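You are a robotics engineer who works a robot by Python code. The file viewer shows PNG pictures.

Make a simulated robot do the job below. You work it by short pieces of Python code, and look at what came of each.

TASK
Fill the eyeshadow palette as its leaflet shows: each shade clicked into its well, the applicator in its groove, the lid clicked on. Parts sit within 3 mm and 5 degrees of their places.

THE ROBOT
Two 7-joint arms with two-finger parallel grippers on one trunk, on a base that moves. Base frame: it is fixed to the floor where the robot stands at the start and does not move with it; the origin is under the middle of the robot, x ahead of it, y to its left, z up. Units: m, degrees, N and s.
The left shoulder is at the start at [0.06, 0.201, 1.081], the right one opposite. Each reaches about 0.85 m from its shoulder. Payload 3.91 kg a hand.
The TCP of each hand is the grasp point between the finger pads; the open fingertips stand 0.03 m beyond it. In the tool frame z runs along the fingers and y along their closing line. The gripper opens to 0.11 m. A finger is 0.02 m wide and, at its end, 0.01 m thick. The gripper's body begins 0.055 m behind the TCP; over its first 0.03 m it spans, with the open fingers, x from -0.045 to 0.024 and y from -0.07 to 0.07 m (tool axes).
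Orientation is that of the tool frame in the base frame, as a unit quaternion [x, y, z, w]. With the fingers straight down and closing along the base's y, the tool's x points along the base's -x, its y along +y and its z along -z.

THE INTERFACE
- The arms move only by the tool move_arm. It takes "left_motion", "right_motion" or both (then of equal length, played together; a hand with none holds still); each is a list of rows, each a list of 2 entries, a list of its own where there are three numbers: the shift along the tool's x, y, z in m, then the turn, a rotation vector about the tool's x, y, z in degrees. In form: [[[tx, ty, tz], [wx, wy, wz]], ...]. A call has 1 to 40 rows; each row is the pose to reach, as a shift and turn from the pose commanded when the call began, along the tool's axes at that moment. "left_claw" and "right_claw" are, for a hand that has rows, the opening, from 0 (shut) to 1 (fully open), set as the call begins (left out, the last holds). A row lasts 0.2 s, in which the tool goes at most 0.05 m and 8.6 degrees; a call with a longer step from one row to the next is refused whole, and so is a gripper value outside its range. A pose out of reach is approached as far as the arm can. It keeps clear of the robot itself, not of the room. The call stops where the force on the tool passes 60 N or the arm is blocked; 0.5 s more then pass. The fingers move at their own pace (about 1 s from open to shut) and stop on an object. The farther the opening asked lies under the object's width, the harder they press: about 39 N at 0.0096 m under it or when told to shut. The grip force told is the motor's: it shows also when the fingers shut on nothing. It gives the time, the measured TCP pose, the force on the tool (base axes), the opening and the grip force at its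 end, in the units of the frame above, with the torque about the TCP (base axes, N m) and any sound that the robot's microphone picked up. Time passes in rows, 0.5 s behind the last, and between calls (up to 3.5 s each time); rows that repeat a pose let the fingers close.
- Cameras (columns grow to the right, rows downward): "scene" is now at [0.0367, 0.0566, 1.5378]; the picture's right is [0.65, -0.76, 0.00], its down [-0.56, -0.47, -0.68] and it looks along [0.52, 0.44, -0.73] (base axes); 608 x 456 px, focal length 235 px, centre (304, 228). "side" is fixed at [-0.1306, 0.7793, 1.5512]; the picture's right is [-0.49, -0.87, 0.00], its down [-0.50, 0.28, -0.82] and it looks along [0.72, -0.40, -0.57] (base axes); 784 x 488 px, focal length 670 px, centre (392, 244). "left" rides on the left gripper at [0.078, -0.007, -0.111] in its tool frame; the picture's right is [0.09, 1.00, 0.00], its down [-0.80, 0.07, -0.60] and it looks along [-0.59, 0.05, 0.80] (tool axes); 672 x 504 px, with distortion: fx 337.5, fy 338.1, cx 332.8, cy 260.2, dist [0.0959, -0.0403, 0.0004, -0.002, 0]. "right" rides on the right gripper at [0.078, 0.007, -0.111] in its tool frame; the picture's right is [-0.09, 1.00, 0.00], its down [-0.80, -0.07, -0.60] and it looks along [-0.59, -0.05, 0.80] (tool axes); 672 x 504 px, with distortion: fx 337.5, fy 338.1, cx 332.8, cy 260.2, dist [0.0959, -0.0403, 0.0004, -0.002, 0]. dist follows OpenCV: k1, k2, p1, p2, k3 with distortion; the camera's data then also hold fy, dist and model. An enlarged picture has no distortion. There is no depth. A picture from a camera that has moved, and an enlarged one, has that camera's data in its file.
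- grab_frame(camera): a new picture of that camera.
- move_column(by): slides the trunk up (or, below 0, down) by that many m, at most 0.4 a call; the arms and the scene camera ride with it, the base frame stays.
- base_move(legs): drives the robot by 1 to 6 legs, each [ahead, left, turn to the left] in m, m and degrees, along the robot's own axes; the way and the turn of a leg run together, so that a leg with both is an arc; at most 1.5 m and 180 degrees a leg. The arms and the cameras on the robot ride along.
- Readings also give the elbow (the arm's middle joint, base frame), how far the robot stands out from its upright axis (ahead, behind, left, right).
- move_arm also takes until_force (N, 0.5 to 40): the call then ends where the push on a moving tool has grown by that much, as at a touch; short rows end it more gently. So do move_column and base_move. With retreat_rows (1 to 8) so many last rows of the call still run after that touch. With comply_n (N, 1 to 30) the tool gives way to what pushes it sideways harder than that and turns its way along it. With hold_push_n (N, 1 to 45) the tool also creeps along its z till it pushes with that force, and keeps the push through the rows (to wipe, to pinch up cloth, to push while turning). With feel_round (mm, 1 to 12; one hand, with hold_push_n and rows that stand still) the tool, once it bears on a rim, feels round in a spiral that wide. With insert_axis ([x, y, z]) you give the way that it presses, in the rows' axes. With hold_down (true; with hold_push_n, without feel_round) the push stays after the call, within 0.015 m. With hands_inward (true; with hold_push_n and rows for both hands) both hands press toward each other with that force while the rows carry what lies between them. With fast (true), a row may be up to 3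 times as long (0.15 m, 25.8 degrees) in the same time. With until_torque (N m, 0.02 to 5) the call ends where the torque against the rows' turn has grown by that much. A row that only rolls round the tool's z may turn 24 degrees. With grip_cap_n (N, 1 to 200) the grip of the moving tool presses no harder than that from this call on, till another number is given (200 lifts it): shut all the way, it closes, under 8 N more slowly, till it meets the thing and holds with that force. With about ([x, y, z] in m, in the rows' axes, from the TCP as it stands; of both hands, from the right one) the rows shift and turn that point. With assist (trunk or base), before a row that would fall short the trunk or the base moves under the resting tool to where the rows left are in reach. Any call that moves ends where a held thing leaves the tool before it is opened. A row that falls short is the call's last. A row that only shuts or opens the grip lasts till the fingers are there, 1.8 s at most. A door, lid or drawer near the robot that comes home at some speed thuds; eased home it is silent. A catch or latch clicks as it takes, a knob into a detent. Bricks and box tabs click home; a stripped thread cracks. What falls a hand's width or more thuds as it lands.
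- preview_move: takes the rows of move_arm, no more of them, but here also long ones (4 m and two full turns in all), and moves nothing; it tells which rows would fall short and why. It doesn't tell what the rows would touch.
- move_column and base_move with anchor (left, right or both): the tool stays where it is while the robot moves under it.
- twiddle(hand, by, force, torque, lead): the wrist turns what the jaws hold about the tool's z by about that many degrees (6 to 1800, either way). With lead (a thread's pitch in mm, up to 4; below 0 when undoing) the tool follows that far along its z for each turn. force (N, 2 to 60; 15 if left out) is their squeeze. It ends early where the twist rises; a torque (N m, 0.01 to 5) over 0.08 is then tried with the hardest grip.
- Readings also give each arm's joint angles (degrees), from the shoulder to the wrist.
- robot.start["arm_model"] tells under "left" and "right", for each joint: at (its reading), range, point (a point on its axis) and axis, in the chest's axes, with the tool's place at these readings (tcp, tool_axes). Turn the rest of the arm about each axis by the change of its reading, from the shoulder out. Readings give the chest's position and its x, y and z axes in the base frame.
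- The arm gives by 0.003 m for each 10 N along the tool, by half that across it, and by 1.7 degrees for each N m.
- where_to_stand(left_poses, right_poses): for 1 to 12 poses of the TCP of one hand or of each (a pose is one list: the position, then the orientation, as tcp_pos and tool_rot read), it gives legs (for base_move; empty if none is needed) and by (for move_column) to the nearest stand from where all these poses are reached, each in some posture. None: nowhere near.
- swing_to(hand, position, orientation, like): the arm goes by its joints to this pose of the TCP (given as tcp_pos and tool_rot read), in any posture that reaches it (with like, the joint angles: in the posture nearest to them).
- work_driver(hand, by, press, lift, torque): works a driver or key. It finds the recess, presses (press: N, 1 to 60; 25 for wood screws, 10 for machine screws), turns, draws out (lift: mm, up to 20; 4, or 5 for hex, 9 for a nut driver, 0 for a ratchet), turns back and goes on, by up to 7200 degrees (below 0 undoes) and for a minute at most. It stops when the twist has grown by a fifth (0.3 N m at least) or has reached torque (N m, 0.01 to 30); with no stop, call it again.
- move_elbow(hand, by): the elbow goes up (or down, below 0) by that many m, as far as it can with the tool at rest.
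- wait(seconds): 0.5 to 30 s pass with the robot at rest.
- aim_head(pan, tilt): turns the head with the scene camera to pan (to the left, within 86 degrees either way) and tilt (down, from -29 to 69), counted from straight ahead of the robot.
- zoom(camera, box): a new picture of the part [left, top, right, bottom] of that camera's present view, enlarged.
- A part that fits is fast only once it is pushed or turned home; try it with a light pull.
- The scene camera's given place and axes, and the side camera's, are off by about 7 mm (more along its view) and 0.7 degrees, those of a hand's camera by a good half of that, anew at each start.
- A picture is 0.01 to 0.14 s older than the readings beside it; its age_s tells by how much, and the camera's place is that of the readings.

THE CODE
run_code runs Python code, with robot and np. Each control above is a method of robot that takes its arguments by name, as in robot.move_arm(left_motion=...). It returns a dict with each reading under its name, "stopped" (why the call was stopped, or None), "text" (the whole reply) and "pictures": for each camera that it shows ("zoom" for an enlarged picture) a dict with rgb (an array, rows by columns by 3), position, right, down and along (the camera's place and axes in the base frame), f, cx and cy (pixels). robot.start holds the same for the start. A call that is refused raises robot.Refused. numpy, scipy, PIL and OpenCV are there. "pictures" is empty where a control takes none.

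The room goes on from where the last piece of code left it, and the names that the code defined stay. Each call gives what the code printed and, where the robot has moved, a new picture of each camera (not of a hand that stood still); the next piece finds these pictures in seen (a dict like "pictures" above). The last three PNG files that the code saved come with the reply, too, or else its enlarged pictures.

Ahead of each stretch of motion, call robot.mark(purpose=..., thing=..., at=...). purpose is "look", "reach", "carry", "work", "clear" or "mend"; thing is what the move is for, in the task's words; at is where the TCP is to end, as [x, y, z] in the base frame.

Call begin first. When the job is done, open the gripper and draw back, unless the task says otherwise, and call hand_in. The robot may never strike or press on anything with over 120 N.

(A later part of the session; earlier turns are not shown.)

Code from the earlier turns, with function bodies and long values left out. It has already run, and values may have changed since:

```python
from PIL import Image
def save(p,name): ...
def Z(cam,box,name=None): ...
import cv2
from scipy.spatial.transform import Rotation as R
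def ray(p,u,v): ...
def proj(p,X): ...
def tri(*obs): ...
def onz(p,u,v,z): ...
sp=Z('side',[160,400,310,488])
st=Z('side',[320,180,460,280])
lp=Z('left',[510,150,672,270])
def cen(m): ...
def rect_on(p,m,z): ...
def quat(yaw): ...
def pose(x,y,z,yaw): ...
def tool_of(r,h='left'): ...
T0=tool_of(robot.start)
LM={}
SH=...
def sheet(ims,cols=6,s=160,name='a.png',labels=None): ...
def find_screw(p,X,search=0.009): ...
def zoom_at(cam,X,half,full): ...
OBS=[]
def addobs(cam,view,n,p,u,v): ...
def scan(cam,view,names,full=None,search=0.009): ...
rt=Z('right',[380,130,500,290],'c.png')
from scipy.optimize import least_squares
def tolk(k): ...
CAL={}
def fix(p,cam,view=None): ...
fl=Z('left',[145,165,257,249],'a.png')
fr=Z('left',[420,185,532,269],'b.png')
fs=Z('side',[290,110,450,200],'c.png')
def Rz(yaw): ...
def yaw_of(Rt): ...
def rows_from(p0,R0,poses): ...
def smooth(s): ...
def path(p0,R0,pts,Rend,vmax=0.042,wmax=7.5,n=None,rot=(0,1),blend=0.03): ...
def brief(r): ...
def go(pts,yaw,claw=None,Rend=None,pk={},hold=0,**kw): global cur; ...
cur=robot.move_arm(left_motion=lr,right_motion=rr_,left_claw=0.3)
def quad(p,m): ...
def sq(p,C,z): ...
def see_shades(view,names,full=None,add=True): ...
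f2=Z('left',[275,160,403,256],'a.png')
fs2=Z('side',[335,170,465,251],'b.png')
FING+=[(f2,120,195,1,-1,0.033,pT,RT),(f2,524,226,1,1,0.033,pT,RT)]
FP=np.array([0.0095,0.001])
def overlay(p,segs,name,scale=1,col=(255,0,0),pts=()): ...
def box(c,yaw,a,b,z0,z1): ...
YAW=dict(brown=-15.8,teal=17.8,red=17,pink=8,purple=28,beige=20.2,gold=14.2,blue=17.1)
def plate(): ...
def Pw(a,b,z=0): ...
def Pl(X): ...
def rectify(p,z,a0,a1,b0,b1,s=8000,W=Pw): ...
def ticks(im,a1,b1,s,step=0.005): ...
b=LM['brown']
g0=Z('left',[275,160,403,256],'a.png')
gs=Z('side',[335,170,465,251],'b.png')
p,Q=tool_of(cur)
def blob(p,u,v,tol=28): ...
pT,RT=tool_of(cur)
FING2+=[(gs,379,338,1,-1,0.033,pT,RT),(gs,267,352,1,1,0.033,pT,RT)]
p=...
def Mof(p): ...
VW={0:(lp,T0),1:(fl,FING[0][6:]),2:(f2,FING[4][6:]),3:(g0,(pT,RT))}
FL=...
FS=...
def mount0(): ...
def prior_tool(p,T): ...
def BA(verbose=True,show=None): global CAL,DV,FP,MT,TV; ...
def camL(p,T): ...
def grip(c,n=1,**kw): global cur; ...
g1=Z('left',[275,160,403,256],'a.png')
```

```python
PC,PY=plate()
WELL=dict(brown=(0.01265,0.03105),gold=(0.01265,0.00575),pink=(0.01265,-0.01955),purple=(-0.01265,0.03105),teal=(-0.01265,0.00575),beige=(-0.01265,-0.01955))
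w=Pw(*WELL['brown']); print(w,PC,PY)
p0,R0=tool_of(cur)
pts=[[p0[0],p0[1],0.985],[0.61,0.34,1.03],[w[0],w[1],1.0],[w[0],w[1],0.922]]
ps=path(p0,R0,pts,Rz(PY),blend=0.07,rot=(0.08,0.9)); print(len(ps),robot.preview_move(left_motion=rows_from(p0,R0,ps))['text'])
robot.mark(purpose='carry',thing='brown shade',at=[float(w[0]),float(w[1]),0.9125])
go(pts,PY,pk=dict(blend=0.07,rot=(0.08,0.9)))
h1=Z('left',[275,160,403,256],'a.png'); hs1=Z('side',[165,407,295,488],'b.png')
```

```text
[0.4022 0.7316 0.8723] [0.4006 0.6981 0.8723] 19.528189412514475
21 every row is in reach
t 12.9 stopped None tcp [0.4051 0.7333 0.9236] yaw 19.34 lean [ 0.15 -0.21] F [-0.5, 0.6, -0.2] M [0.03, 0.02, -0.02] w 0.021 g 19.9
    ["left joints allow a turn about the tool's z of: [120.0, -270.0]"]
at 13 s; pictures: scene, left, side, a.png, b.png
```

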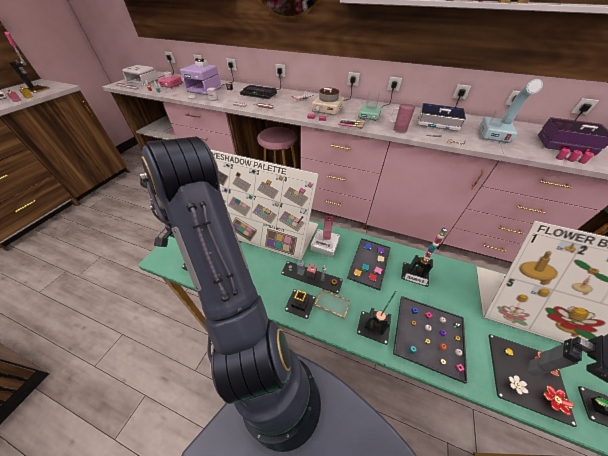

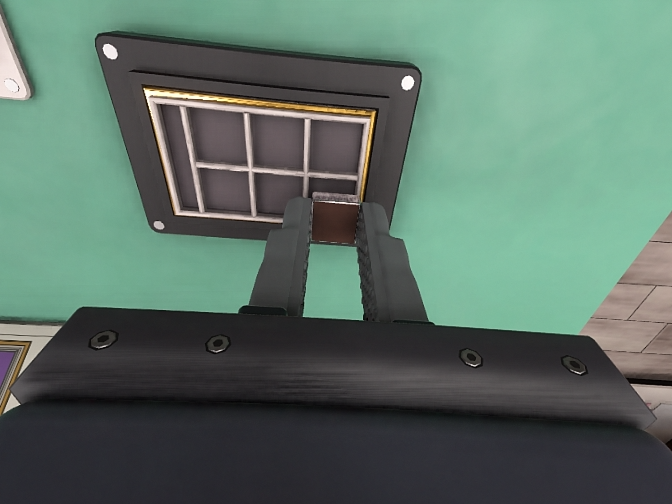

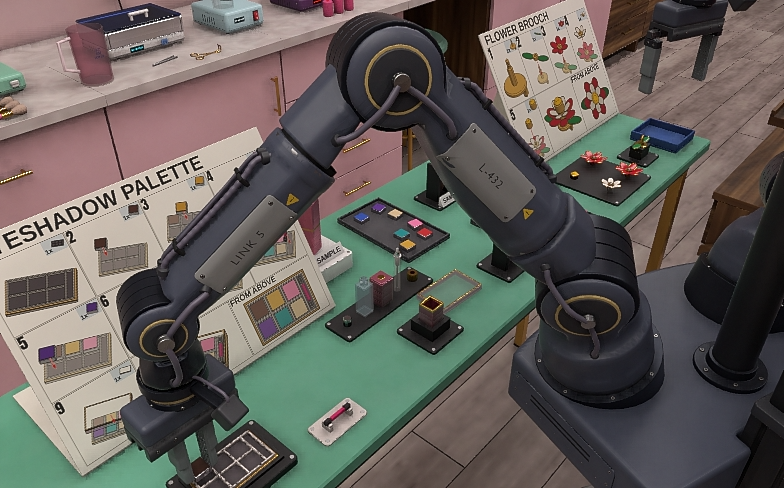

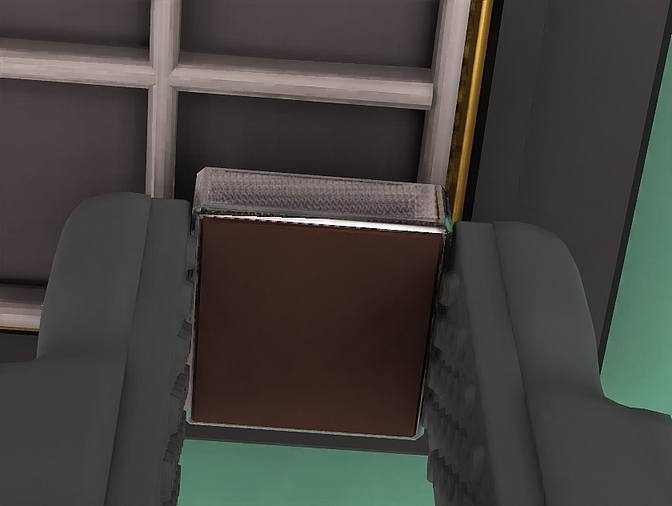

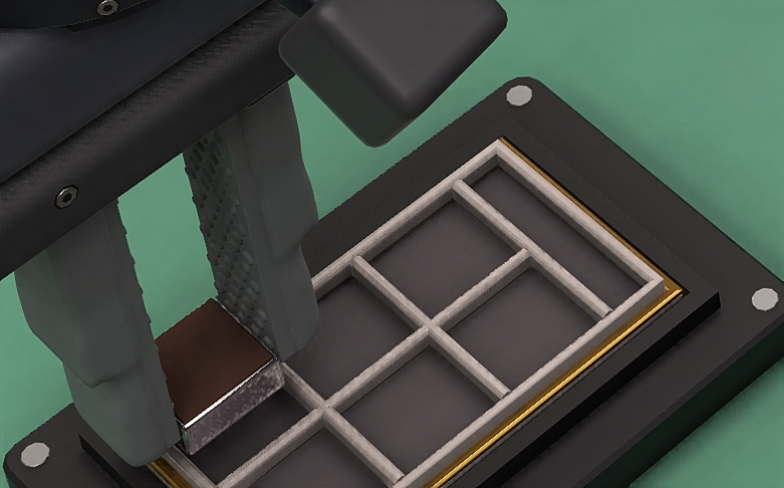

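```python
def look(view,names,search=0.005,half=42):
    """take landmark zooms with the left camera and keep them as observations"""
    full=robot.grab_frame(camera='left')['pictures']['left']; T=prior_tool(full,tool_of(cur)); VW[view]=(full,tool_of(cur))
    got=[]
    for n in names:
        fc=camL(full,T); (u,v),=proj(fc,LM[n])
        if not(4<u<668 and 4<v<305) or (LM[n]-fc['position'])@fc['along']<0.02: continue
        p=zoom_at('left',LM[n],half if n not in SH else 52,fc)
        q=camL(p,T)
        if n in SH:
            try:
                u,v=proj(q,LM[n])[0]; C,mid=quad(p,blob(p,u,v)); c,l,a=sq(q,C,LM[n][2])
                if np.ptp(l)<0.5 and abs(l.mean()-20.3)<0.8 and np.linalg.norm(c-LM[n])<0.005: addobs('left',view,n,p,*mid); got.append(n)
            except Exception as e: pass
        else:
            f=find_screw(q,LM[n],search)
            if f: addobs('left',view,n,p,f[0],f[1]); got.append(n)
    print('view',view,'saw',got); return full
def locate(view):
    oo=[o for o in OBS if o['cam']=='left' and o['view']==view]; pp,pR=prior_tool(*VW[view])
    X=np.array([LM[o['n']] for o in oo]).reshape(-1,3); C=np.array([o['c'] for o in oo]).reshape(-1,3)
    def f(w):
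        if len(oo):
            q=MT[1].inv().apply((R.from_rotvec(w[3:])*pR).inv().apply(X-pp-w[:3])-MT[0]); e=((q[:,:2]/q[:,2:]-C[:,:2]/C[:,2:])/0.0004).ravel()
        else: e=[]
        return np.r_[e,w[:3]/0.0005,w[3:]/0.0015]
    s=least_squares(f,np.zeros(6),x_scale=0.001,loss='soft_l1'); w=s.x
    TV[view]=(pp+w[:3],R.from_rotvec(w[3:])*pR)
    print('located: true-read mm',((TV[view][0]-VW[view][1][0])*1000).round(2),'res max',np.abs(s.fun[:-6]).max().round(1) if len(oo) else None); return TV[view]
full=look(4,['P1','P2','P3','P4','A4','A1'])
BA(show=['P1','P2','P3','P4','gold'])
PC,PY=plate()
def inhand(p,u=320,v=320,size=0.0203):
    """the shade's top face in the tool frame"""
    C,mid=quad(p,blob(p,u,v)); q=camL(p,(np.zeros(3),R.identity()))
    best=None
    z=0.026
    for i in range(5):
        c,l,a=sq(q,C,z); z=MT[0][2]+(z-MT[0][2])*size*1000/l.mean()
    return C,c,l,a
for p in (g0,g1,h1): print(inhand(p)[1:])
T=TV[4]
C,c,l,a=inhand(h1)
q=camL(h1,T)
print('pan top in palette frame',Pl(T[0]+T[1].apply(c))*1000,'tool yaw-PY',yaw_of(T[1])-PY,np.degrees(T[1].apply([0,0,1])[:2]))
def grid(z=0.009):
    s=[[Pw(a,0.0437,z),Pw(a,-0.0437 if a else -0.0322,z)] for a in (-0.0253,0,0.0253)]
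    return s+[[Pw(-0.0253,b,z),Pw(0.0253,b,z)] for b in (0.0437,0.0184,-0.0069,-0.0322,-0.0437)]
hz=Z('left',[130,70,400,272])
Image.fromarray(ticks(rectify(camL(hz,T),0.009,-0.035,0.035,-0.055,0.055,10000),0.035,0.055,10000)).save('a.png')
X=T[0]+T[1].apply(c)
overlay(fix(hs1,'side'),grid()+box(X,yaw_of(T[1]),0.022,0.022,X[2]-0.009,X[2]),'b.png',2)
overlay(q,grid()+box(X,yaw_of(T[1]),0.022,0.022,X[2]-0.009,X[2]),'c.png',2)
```

```text
view 4 saw ['P1', 'P2', 'P4', 'A1']
rms 0.24 0.23 bad [] FP [0.0097 0.0007 0.0296] fing [-0.4  0.1 -0.3  0.8  0.3 -0.4  0.1 -0.8  0.2  0.2 -0.4  0.1 -0.8  0.4  0.2 -0.5  0.8  0.8 -0.4  0.4 -0.8 -0.4  0.3  0. ]
mount [  77.3648   -7.2847 -108.4739] [ 0.1701 -0.1483  0.166 ] [0.2178 0.3306 0.4594]
P1 [0.4574 0.6547 0.8725] [0.4 0.3 0.6]
P2 [0.3841 0.6287 0.8725] [0.3 0.3 0.6]
P3 [0.4181 0.7657 0.8725] [0.4 0.5 0.6]
P4 [0.3447 0.7397 0.8725] [0.4 0.4 0.6]
gold [0.7057 0.2822 0.8739] [0.3 0.3 0.6]
view 0 true-read mm [ 0.11 -0.38  0.08] [-0.    0.03 -0.02]
view 1 true-read mm [-0.07  0.29 -0.66] [-0.    0.03  0.06]
view 2 true-read mm [-0.19 -0.2   0.81] [0.02 0.05 0.03]
view 3 true-read mm [ 0.75 -0.24  0.55] [-0.03 -0.06 -0.08]
view 4 true-read mm [-0.64  0.29 -0.69] [ 0.06 -0.03 -0.05]
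(array([0.0002, 0.0008, 0.0266]), array([20.12, 20.5 , 20.17, 20.4 ]), np.float64(0.24))
(array([-0.0007, -0.    ,  0.027 ]), array([20.2 , 20.58, 19.9 , 20.51]), np.float64(-0.2))
(array([-0.0006, -0.0001,  0.0271]), array([20.13, 20.34, 20.  , 20.73]), np.float64(0.09))
pan top in palette frame [16.015  32.9276 23.3863] tool yaw-PY -0.24212682233964244 [ 0.1808 -0.1464]
at 13 s; pictures: a.png, b.png, c.png
```

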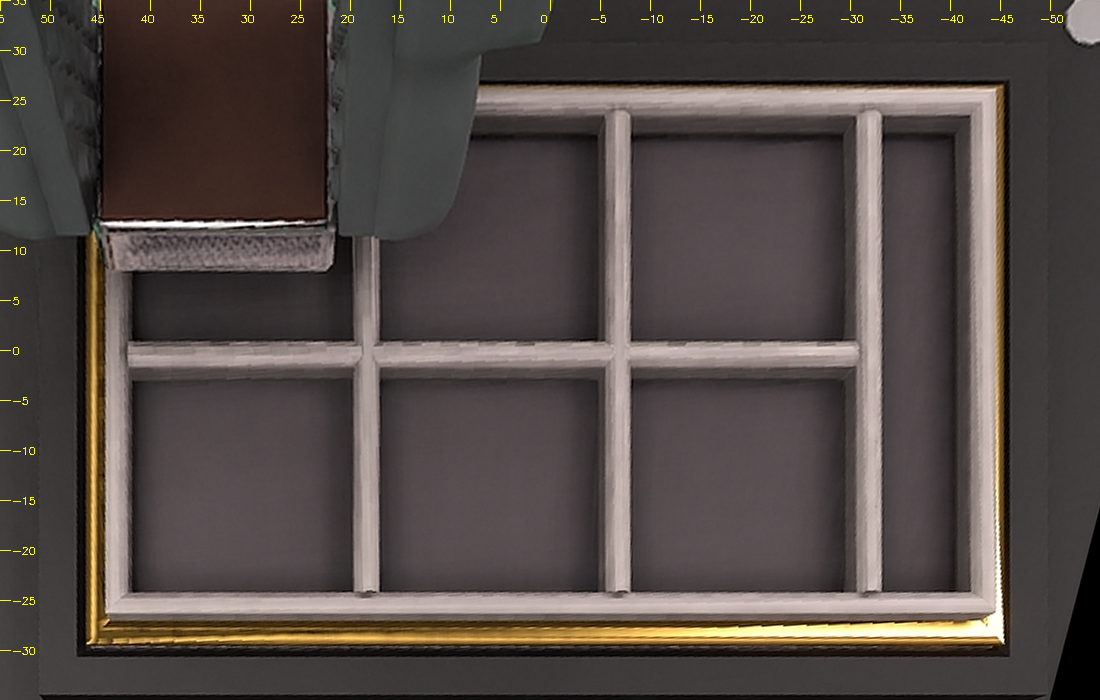

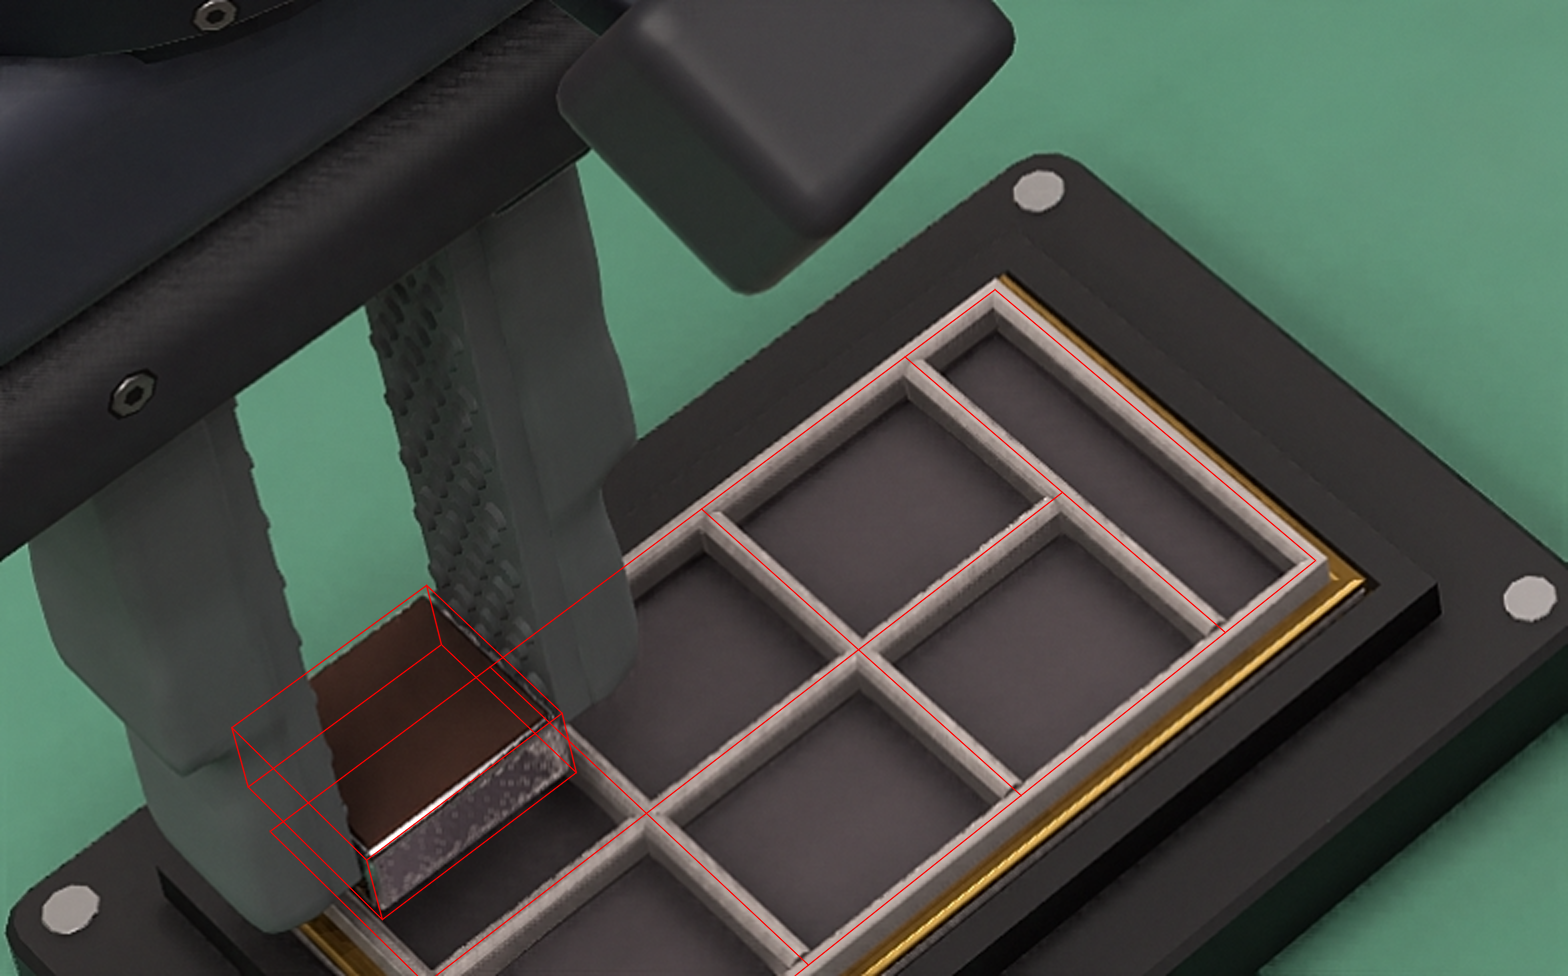

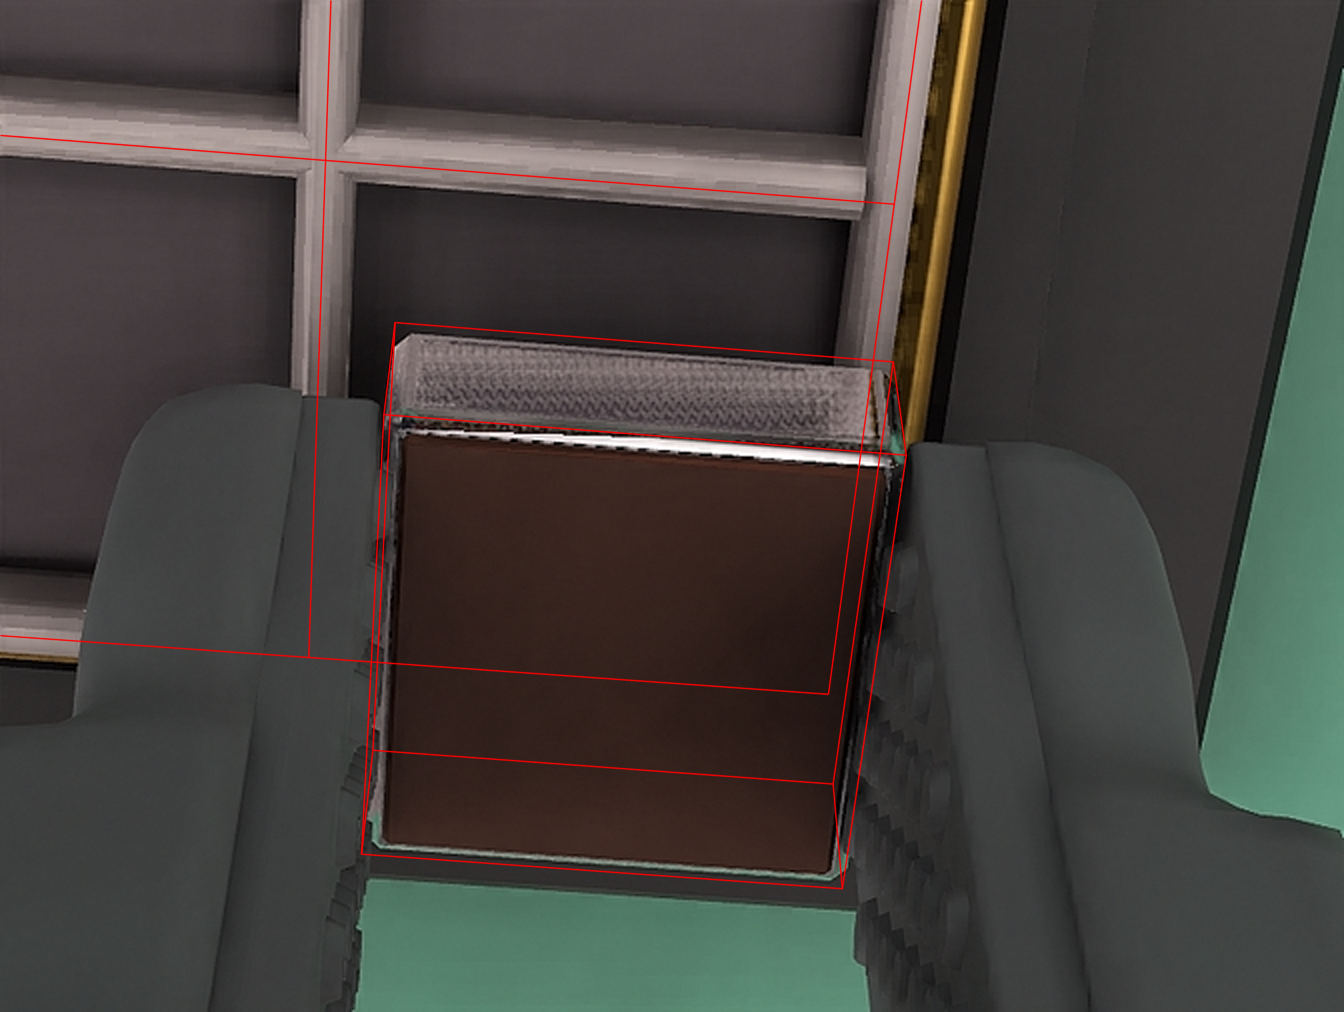

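```python
WELL=dict(brown=(0.01255,0.0307),gold=(0.01255,0.00565),pink=(0.01255,-0.01945),purple=(-0.01255,0.0307),teal=(-0.01255,0.00565),beige=(-0.01255,-0.01945))
RP=R.from_euler('z',PY,degrees=True)
def steps(ds,dR=None,Rt=None,**kw):
    """rows from shifts in the base frame; dR is a turn in the base frame made in the first row"""
    global cur
    Rt=Rt or tool_of(cur)[1]
    w=[0,0,0] if dR is None else list(map(float,np.degrees(Rt.inv().apply(dR.as_rotvec()))))
    cur=robot.move_arm(left_motion=[[list(map(float,Rt.inv().apply(d))),w] for d in ds],**kw); brief(cur); return cur
d=RP.apply([-0.00325,-0.0022,0]); dR=Rz(PY)*T[1].inv()
print(np.degrees(dR.as_rotvec()))
z0=tool_of(cur)[0][2]
steps([d+[0,0,-z] for z in (0.0015,0.003,0.0045,0.006,0.0075,0.009,0.010,0.011,0.012,0.013)],dR,T[1],until_force=5)
h2=Z('left',[275,160,403,256],'a.png'); hs2=Z('side',[165,407,295,488],'b.png')
look(5,['P1','P2','P4']); T=locate(5)
C,c,l,a=inhand(h2); print(c,l,a,Pl(T[0]+T[1].apply(c))*1000)
```

```text
[0.146  0.1811 0.2423]
t 15.4 stopped stopped in row 10 (left hand): the force on the tool changed by as much as was asked; the commanded pose now lies on the row's line, as far along as the tool got tcp [0.4021 0.7315 0.9112] yaw 19.34 lean [ 0.02 -0.11] F [0.2, 0.6, 1.0] M [0.0, -0.02, 0.04] w 0.021 g 19.9
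    ["left joints allow a turn about the tool's z of: [120.0, -270.0]", 'heard: snap', "stopped in row 10 (left hand): the force on the tool changed by as much as was asked; the commanded pose now lies on the row's line, as far along as the tool got"]
view 5 saw ['P1', 'P2', 'P4']
located: true-read mm [ 0.47 -1.08  0.82] res max 0.3
[ 0.0035 -0.0004  0.0213] [19.39 20.69 19.04 22.08] 0.89 [ 8.9877 30.3669 18.2885]
at 15 s; pictures: scene, left, side, a.png, b.png
```

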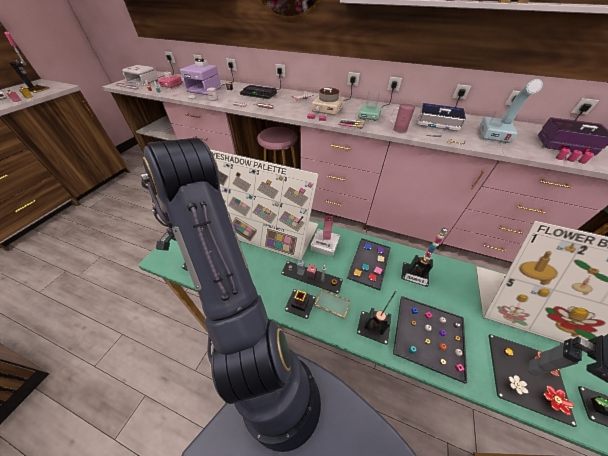

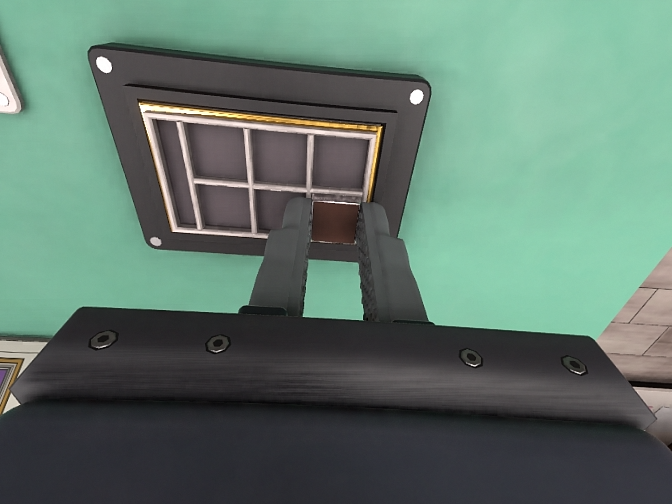

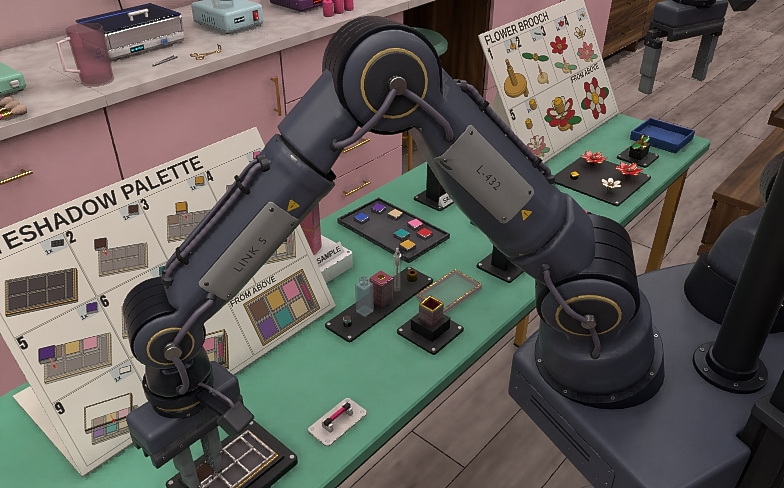

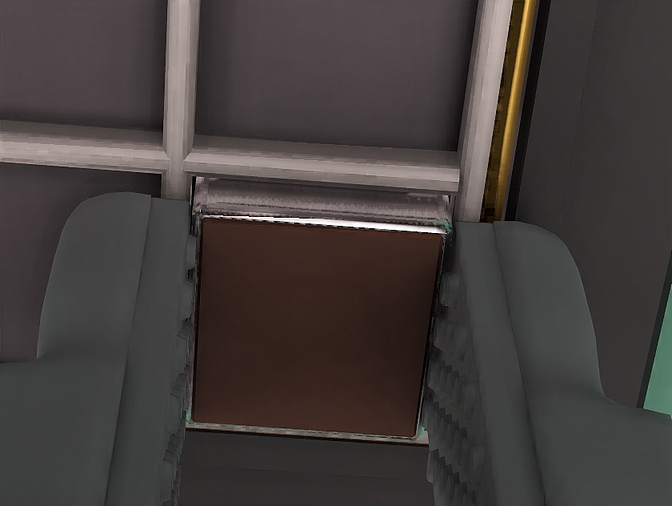

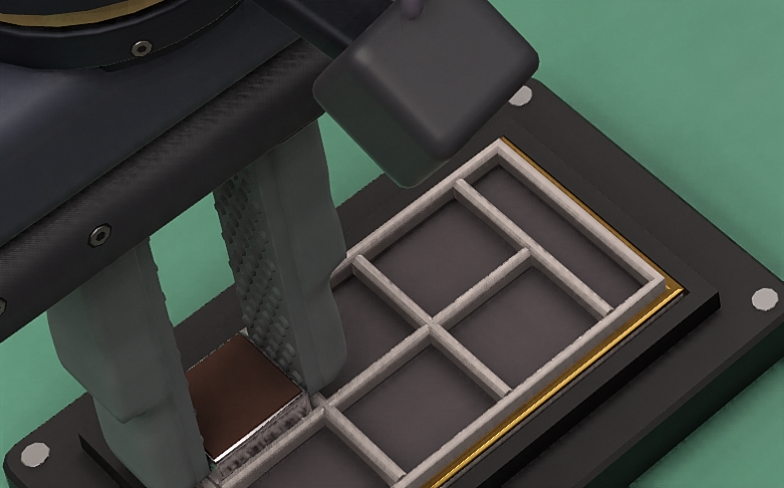

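```python
robot.mark(purpose='work',thing='brown shade',at=[float(x) for x in tool_of(cur)[0]])
steps([[0,0,0.0006],[0,0,0.0012],[0,0,0.0012],[0,0,0.0012]])
h3=Z('left',[275,160,403,256],'a.png'); hs3=Z('side',[165,407,295,488],'b.png')
```

```text
t 16.2 stopped None tcp [0.4012 0.7312 0.9146] yaw 19.23 lean [-0.02  0.11] F [-0.3, 1.9, -1.0] M [0.1, 0.02, -0.01] w 0.021 g 19.9
    ["left joints allow a turn about the tool's z of: [120.0, -270.0]"]
at 16 s; pictures: scene, side, a.png, b.png
```

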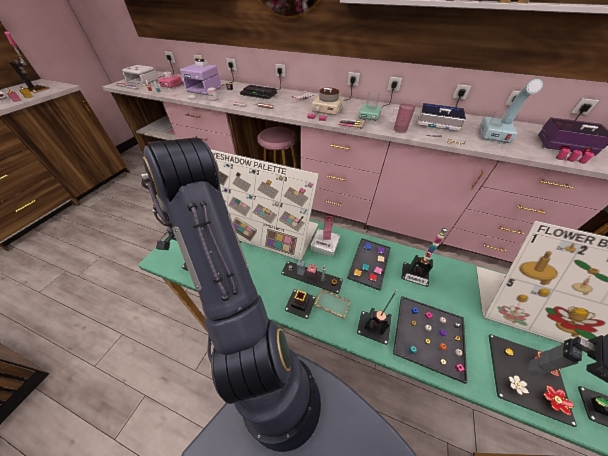

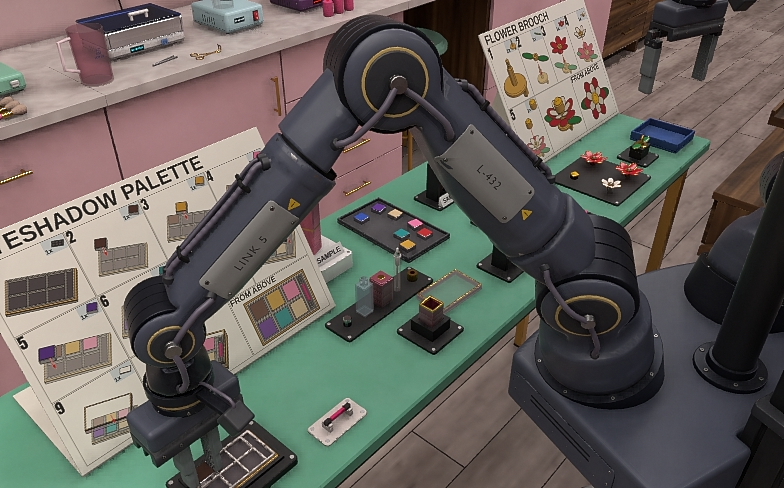

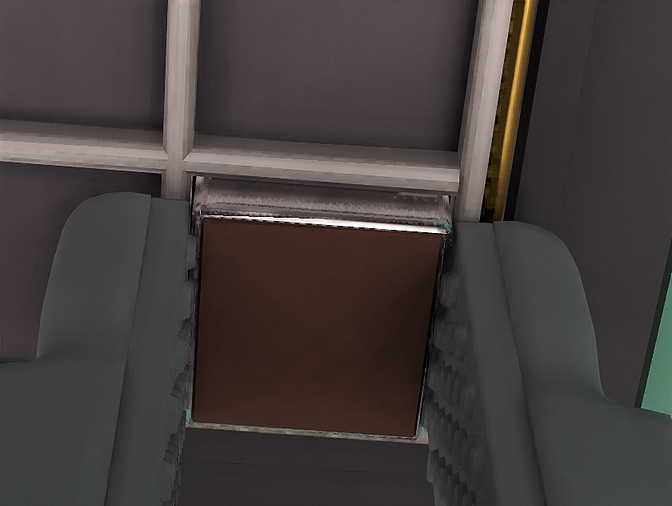

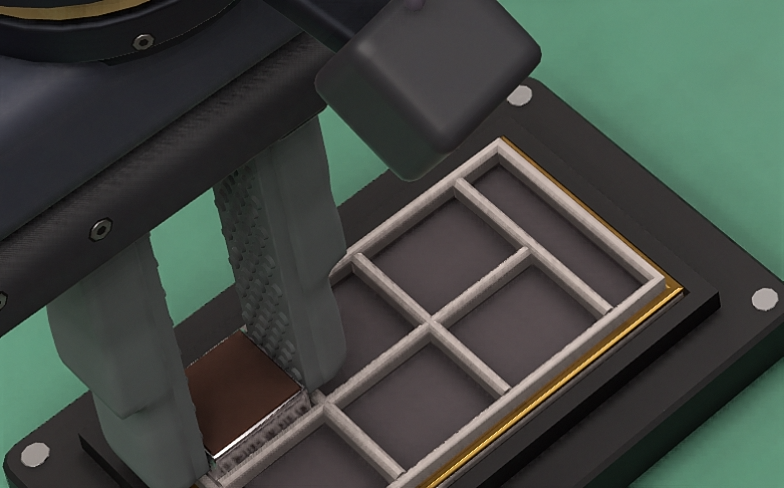

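```python
steps([[0,0,-0.0012]])
robot.mark(purpose='clear',thing='brown shade',at=[float(x) for x in tool_of(cur)[0]+[0,0,0.05]])
grip(0.031/0.11)
h4=Z('left',[275,160,403,256],'b.png'); hs4=Z('side',[165,407,295,488],'c.png')
A=fix(st,'side'); B=fix(rt,'right',1)
TC=np.array([0.775,0.27,LM['gold'][2]])
def Tw(a,b,z=0): return TC+R.from_euler('z',PY,degrees=True).apply([a,b,z])
def Tl(X): return R.from_euler('z',-PY,degrees=True).apply(np.array(X)-TC)
for a,b in [((488,382),(461,38)),((680,262),(184,135))]:
    X,e=tri((A,*a),(B,*b)); print(Tl(X)*1000,e)
for k in SH: print(k,Tl(LM[k])*1000,YAW[k]-PY)
Image.fromarray(np.hstack([ticks(rectify(p,-0.004,-0.1,0.1,-0.07,0.07,4000,Tw),0.1,0.07,4000,0.01) for p in (A,B)])).save('a.png')
```

```text
t 16.7 stopped None tcp [0.402  0.7314 0.9119] yaw 19.23 lean [-0.02  0.11] F [-1.4, 2.5, 0.7] M [0.0, 0.01, -0.02] w 0.021 g 20.3
    ["left joints allow a turn about the tool's z of: [120.0, -270.0]"]
t 17.4 stopped None tcp [0.4022 0.7312 0.9118] yaw 19.23 lean [0.41 0.3 ] F [0.8, -0.5, -0.3] M [-0.02, -0.01, 0.0] w 0.031 g 0.0
    ["left joints allow a turn about the tool's z of: [120.0, -270.0]"]
[-88.3316  61.0086  -3.2974] [0.0, 0.0]
[-94.0844 -43.4101  -2.9093] [0.0013, 0.0013]
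purple [ 61.1015 -22.8648  -0.0116] 8.473092690883426
beige [ 23.3247 -28.2123  -0.0057] 0.6730926908834256
blue [62.0838 23.4834 -0.0085] -2.4269073091165723
brown [11.6875  8.0163  0.0085] -35.32690730911658
pink [-26.7601 -26.9447  -0.015 ] -11.526907309116574
teal [-29.7598  14.8212   0.0042] -1.726907309116573
red [-59.7122 -14.6949  -0.0141] -2.5269073091165737
gold [-61.229   34.6204   0.    ] -5.326907309116574
at 17 s; pictures: scene, left, side, b.png, c.png, a.png
```

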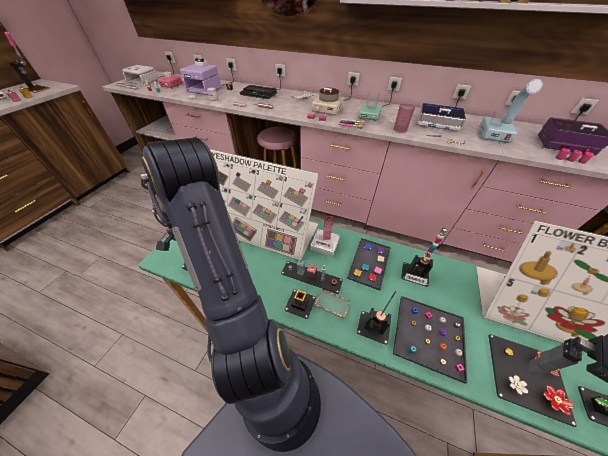

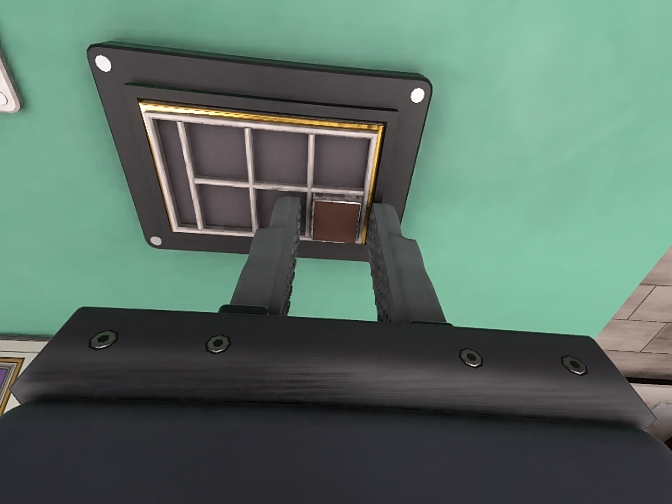

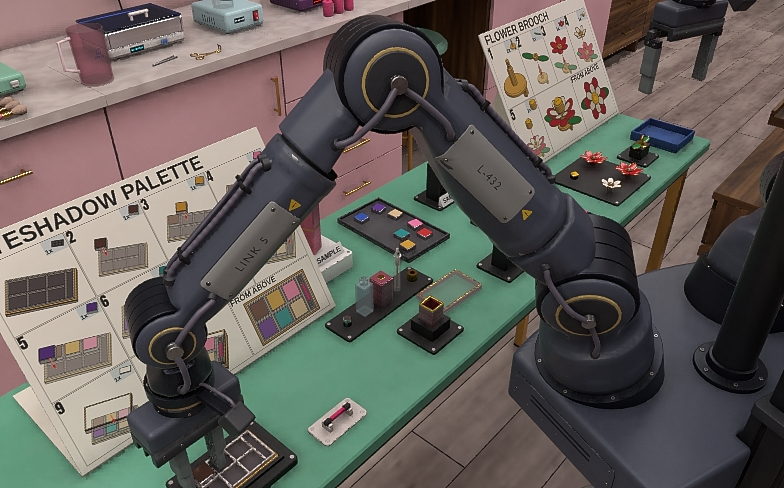

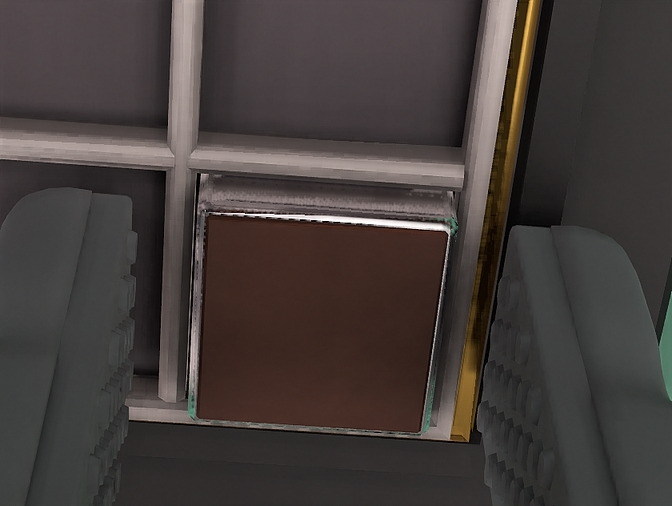

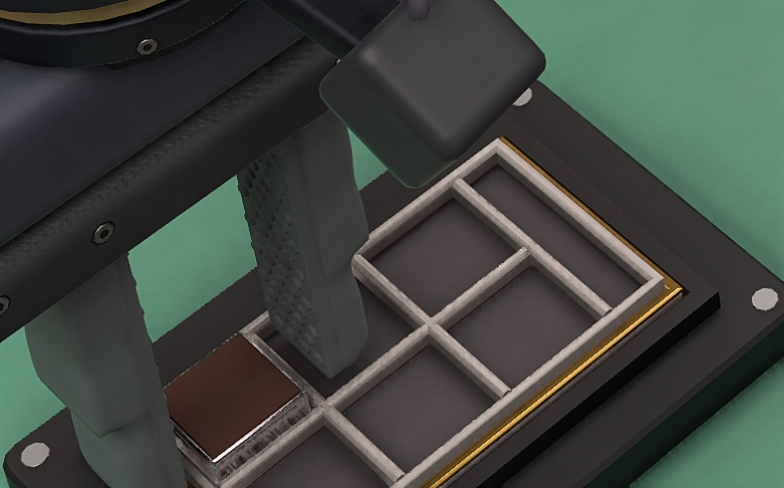

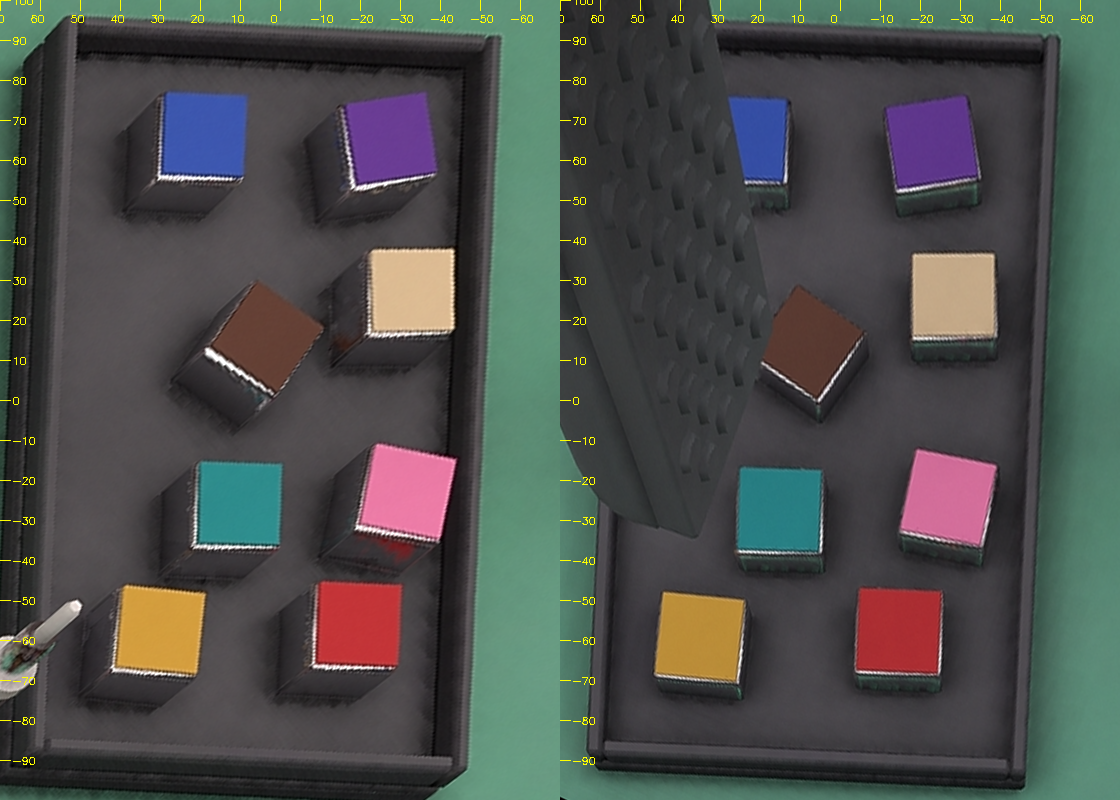

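```python
# running estimate of the commanded pose (rows count from it)
CM=dict(p=tool_of(cur)[0].copy(),R=Rz(19.42),P=np.diag([0.0007]*3+[0.003,0.003,0.002])**2)
def skew(v): return np.array([[0,-v[2],v[1]],[v[2],0,-v[0]],[-v[1],v[0],0]])
def send(poses,**kw):
    global cur
    cur=robot.move_arm(left_motion=rows_from(CM['p'],CM['R'],poses),**kw); brief(cur)
    pm,Rm=tool_of(cur); pe,Re=poses[-1]
    if cur['stopped']:
        Q=np.array([CM['p']]+[p for p,_ in poses]); best=None
        for i in range(len(Q)-1):
            d=Q[i+1]-Q[i]; t=np.clip((pm-Q[i])@d/(d@d+1e-12),0,1); x=Q[i]+t*d
            if best is None or np.linalg.norm(x-pm)<best[0]: best=(np.linalg.norm(x-pm),x,poses[i][1])
        pe,Re=best[1],best[2]; CM['P'][2,2]+=0.001**2
    F=np.eye(6); F[:3,3:]=-skew(pe-CM['p']); P=F@CM['P']@F.T+np.diag([0.0001]*3+[0.0002]*3)**2
    free=np.linalg.norm(cur['left_contact_force'])<2.0
    N=np.diag([0.0008 if free else 0.01]*3+[0.005]*3)**2
    K=P@np.linalg.inv(P+N); dx=K@np.r_[pm-pe,(Rm*Re.inv()).as_rotvec()]
    CM.update(p=pe+dx[:3],R=R.from_rotvec(dx[3:])*Re,P=(np.eye(6)-K)@P)
    return cur
def go(pts,yaw,claw=None,pk={},hold=0,check=False,**kw):
    ps=path(CM['p'],CM['R'],pts,Rz(yaw),**pk); ps+=[ps[-1]]*hold
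    if check:
        t=robot.preview_move(left_motion=rows_from(CM['p'],CM['R'],ps))['text']; print(len(ps),t); assert 'every row is in reach' in t
    if claw is not None: kw['left_claw']=claw
    return send(ps,**kw)
def steps(ds,dR=None,**kw):
    Re=CM['R'] if dR is None else dR*CM['R']
    return send([(CM['p']+np.array(d),Re) for d in ds],**kw)
look(6,['P1','P2','P4']); T=locate(6)
C,mid=quad(h4,blob(h4,320,320)); print(sq(camL(h4,T),C,0.8856))
C2,mid2=quad(hs4,blob(hs4,235,395))
X,e=tri((camL(h4,T),*mid),(fix(hs4,'side'),*mid2)); print('brown seated',Pl(X)*1000,e)
for cc in C2: print(cc)
g=LM['gold']
robot.mark(purpose='reach',thing='gold shade',at=[float(g[0]),float(g[1]),float(g[2]+0.027)])
p=CM['p']
go([[p[0],p[1],0.99],[0.60,0.36,1.03],[g[0],g[1],1.0],[g[0],g[1],0.917]],YAW['gold'],pk=dict(blend=0.07,rot=(0.1,0.9)),check=True)
look(7,['gold','red','teal','pink','beige','purple','blue','Q1','Q4','N3']); BA(show=['gold','pink','P1'])
T=TV[7]; print('gold in tool',T[1].inv().apply(LM['gold']-T[0])*1000,yaw_of(T[1]))
k1=Z('left',[255,130,423,256],'a.png'); ks1=Z('side',[345,195,475,276],'b.png')
```

```text
view 6 saw ['P1', 'P2', 'P4']
located: true-read mm [ 0.72 -1.11  0.37] res max 0.3
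(array([0.403 , 0.7305, 0.8856]), array([20.22, 20.4 , 20.06, 20.43]), np.float64(19.64))
brown seated [12.5597 30.7585 14.1678] [0.0002, 0.0002]
[239.0145 331.6389]
[302.547  392.0152]
[210.1428 460.5898]
[156.0284 393.0792]
19 every row is in reach
t 22.0 stopped None tcp [0.7066 0.2809 0.915 ] yaw 14.25 lean [0.3  0.38] F [-0.2, -0.1, -1.5] M [-0.03, 0.0, -0.02] w 0.031 g 0.1
    ["left joints allow a turn about the tool's z of: [230.0, -200.0]"]
view 7 saw ['gold', 'red', 'Q4']
rms 0.25 0.22 bad [] FP [0.0097 0.0008 0.0296] fing [-0.3  0.  -0.3  0.8  0.3 -0.3  0.1 -0.8  0.1  0.2 -0.3  0.1 -0.9  0.5  0.2 -0.5  0.9  0.8 -0.5  0.4 -0.8 -0.4  0.2  0. ]
mount [  77.4102   -7.2931 -108.6085] [ 0.1826 -0.1532  0.1753] [0.2078 0.3248 0.4474]
P1 [0.4571 0.6553 0.8722] [0.3 0.2 0.5]
gold [0.7057 0.2824 0.8738] [0.3 0.2 0.6]
pink [0.7587 0.2359 0.8738] [0.3 0.3 0.6]
view 0 true-read mm [-0.08 -0.18  0.1 ] [ 0.01  0.04 -0.01]
view 1 true-read mm [-0.2   0.64 -0.64] [-0.    0.03  0.05]
view 2 true-read mm [-0.18  0.05  0.71] [0.02 0.05 0.02]
view 3 true-read mm [0.74 0.02 0.41] [-0.02 -0.06 -0.09]
view 4 true-read mm [-0.94  0.89 -0.9 ] [ 0.07 -0.03 -0.05]
view 5 true-read mm [ 0.17 -0.47  0.57] [-0.02 -0.03 -0.02]
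view 6 true-read mm [ 0.42 -0.51  0.16] [-0.    0.03  0.07]
view 7 true-read mm [ 0.34 -0.41 -0.21] [-0.02 -0.01 -0.04]
gold in tool [ 1.0216  1.9807 40.992 ] 14.206300554509768
at 22 s; pictures: scene, left, side, a.png, b.png
```

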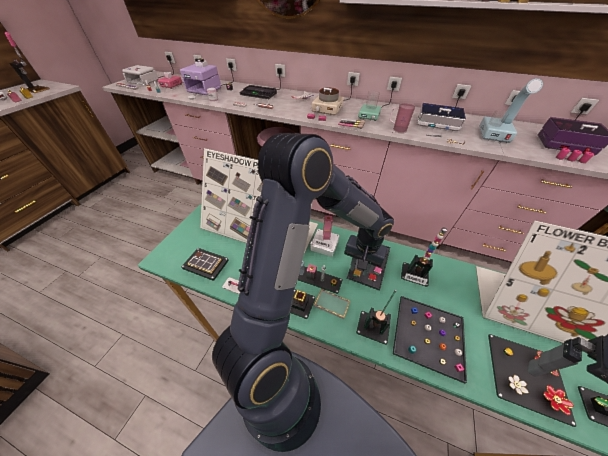

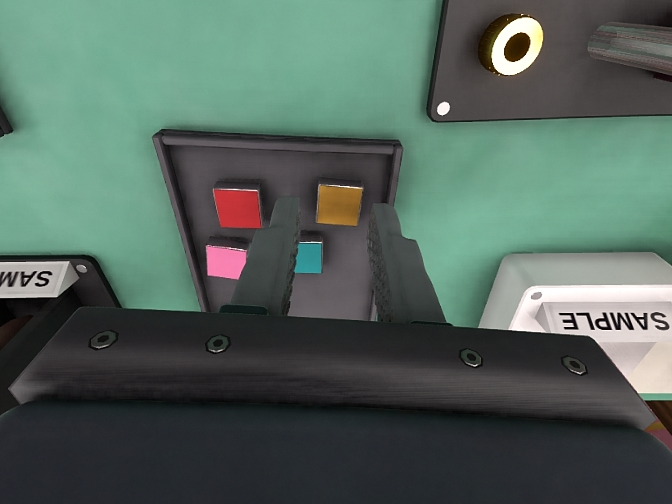

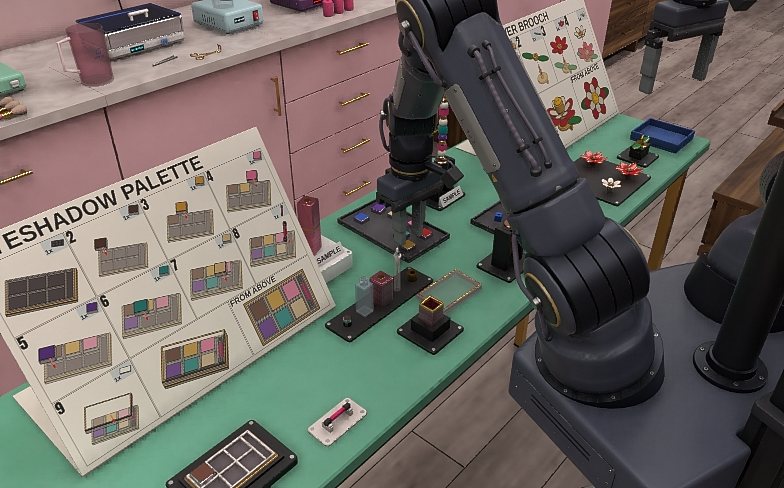

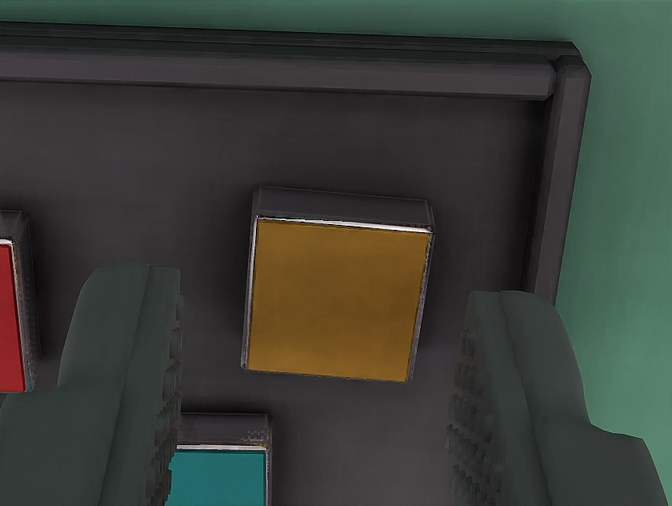

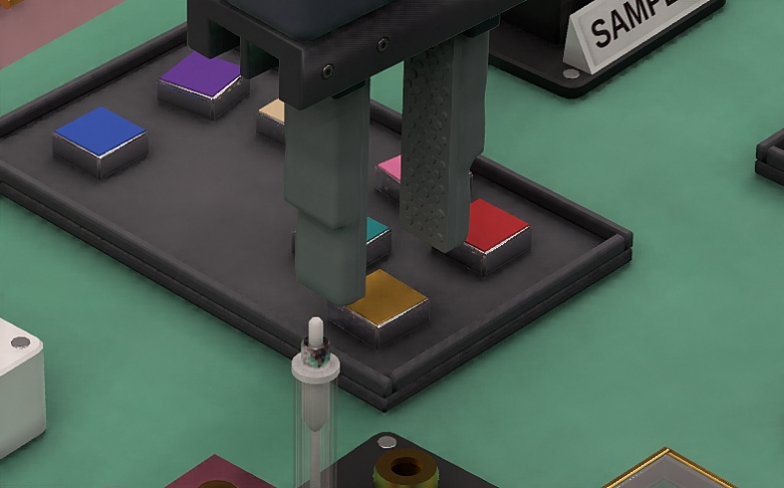

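```python
def descend(k,T,depth,opening=None,off=(0,0),yaw=None,**kw):
    yaw=YAW[k] if yaw is None else yaw
    tgt=LM[k]+[0,0,0.03-depth]+Rz(yaw).apply([off[0],off[1],0]); d=tgt-T[0]
    dR=R.from_euler('z',yaw-yaw_of(T[1]),degrees=True)
    if opening: kw['left_claw']=opening/0.11
    return steps([[d[0],d[1],d[2]*s] for s in (0.3,0.7,1.0)],dR,**kw)
descend('gold',T,0.0034,0.0278)
look(8,['gold','red','Q4']); T=locate(8); print('gold in tool',T[1].inv().apply(LM['gold']-T[0])*1000,yaw_of(T[1]))
ct=T[1].inv().apply(LM['gold']-T[0])
if abs(ct[0])<0.0015 and abs(ct[1])<0.0015 and 0.0253<ct[2]<0.0274 and abs(cur['left_contact_force'][2])<2:
    grip(0.016/0.11)
k2=Z('left',[275,160,403,256],'a.png'); ks2=Z('side',[345,195,475,276],'b.png')
print(inhand(k2,size=0.0202)[1:])
```

```text
t 23.1 stopped None tcp [0.7059 0.2835 0.9024] yaw 14.25 lean [0.18 0.37] F [0.5, -0.8, -0.2] M [-0.02, 0.04, -0.02] w 0.0279 g 0.1
    ["left joints allow a turn about the tool's z of: [230.0, -210.0]"]
view 8 saw ['gold', 'red', 'Q4']
located: true-read mm [ 0.09  0.01 -1.28] res max 0.3
gold in tool [ 0.678  -1.1399 27.3045] 14.256509411756166
t 23.9 stopped None tcp [0.7054 0.2835 0.9028] yaw 14.25 lean [-0.04  0.34] F [-0.5, -0.3, 0.4] M [-0.01, -0.01, 0.0] w 0.0214 g 19.6
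    ["left joints allow a turn about the tool's z of: [230.0, -210.0]"]
(array([ 0.0006, -0.    ,  0.0276]), array([19.98, 20.36, 20.06, 20.4 ]), np.float64(0.05))
at 24 s; pictures: scene, left, side, a.png, b.png
```

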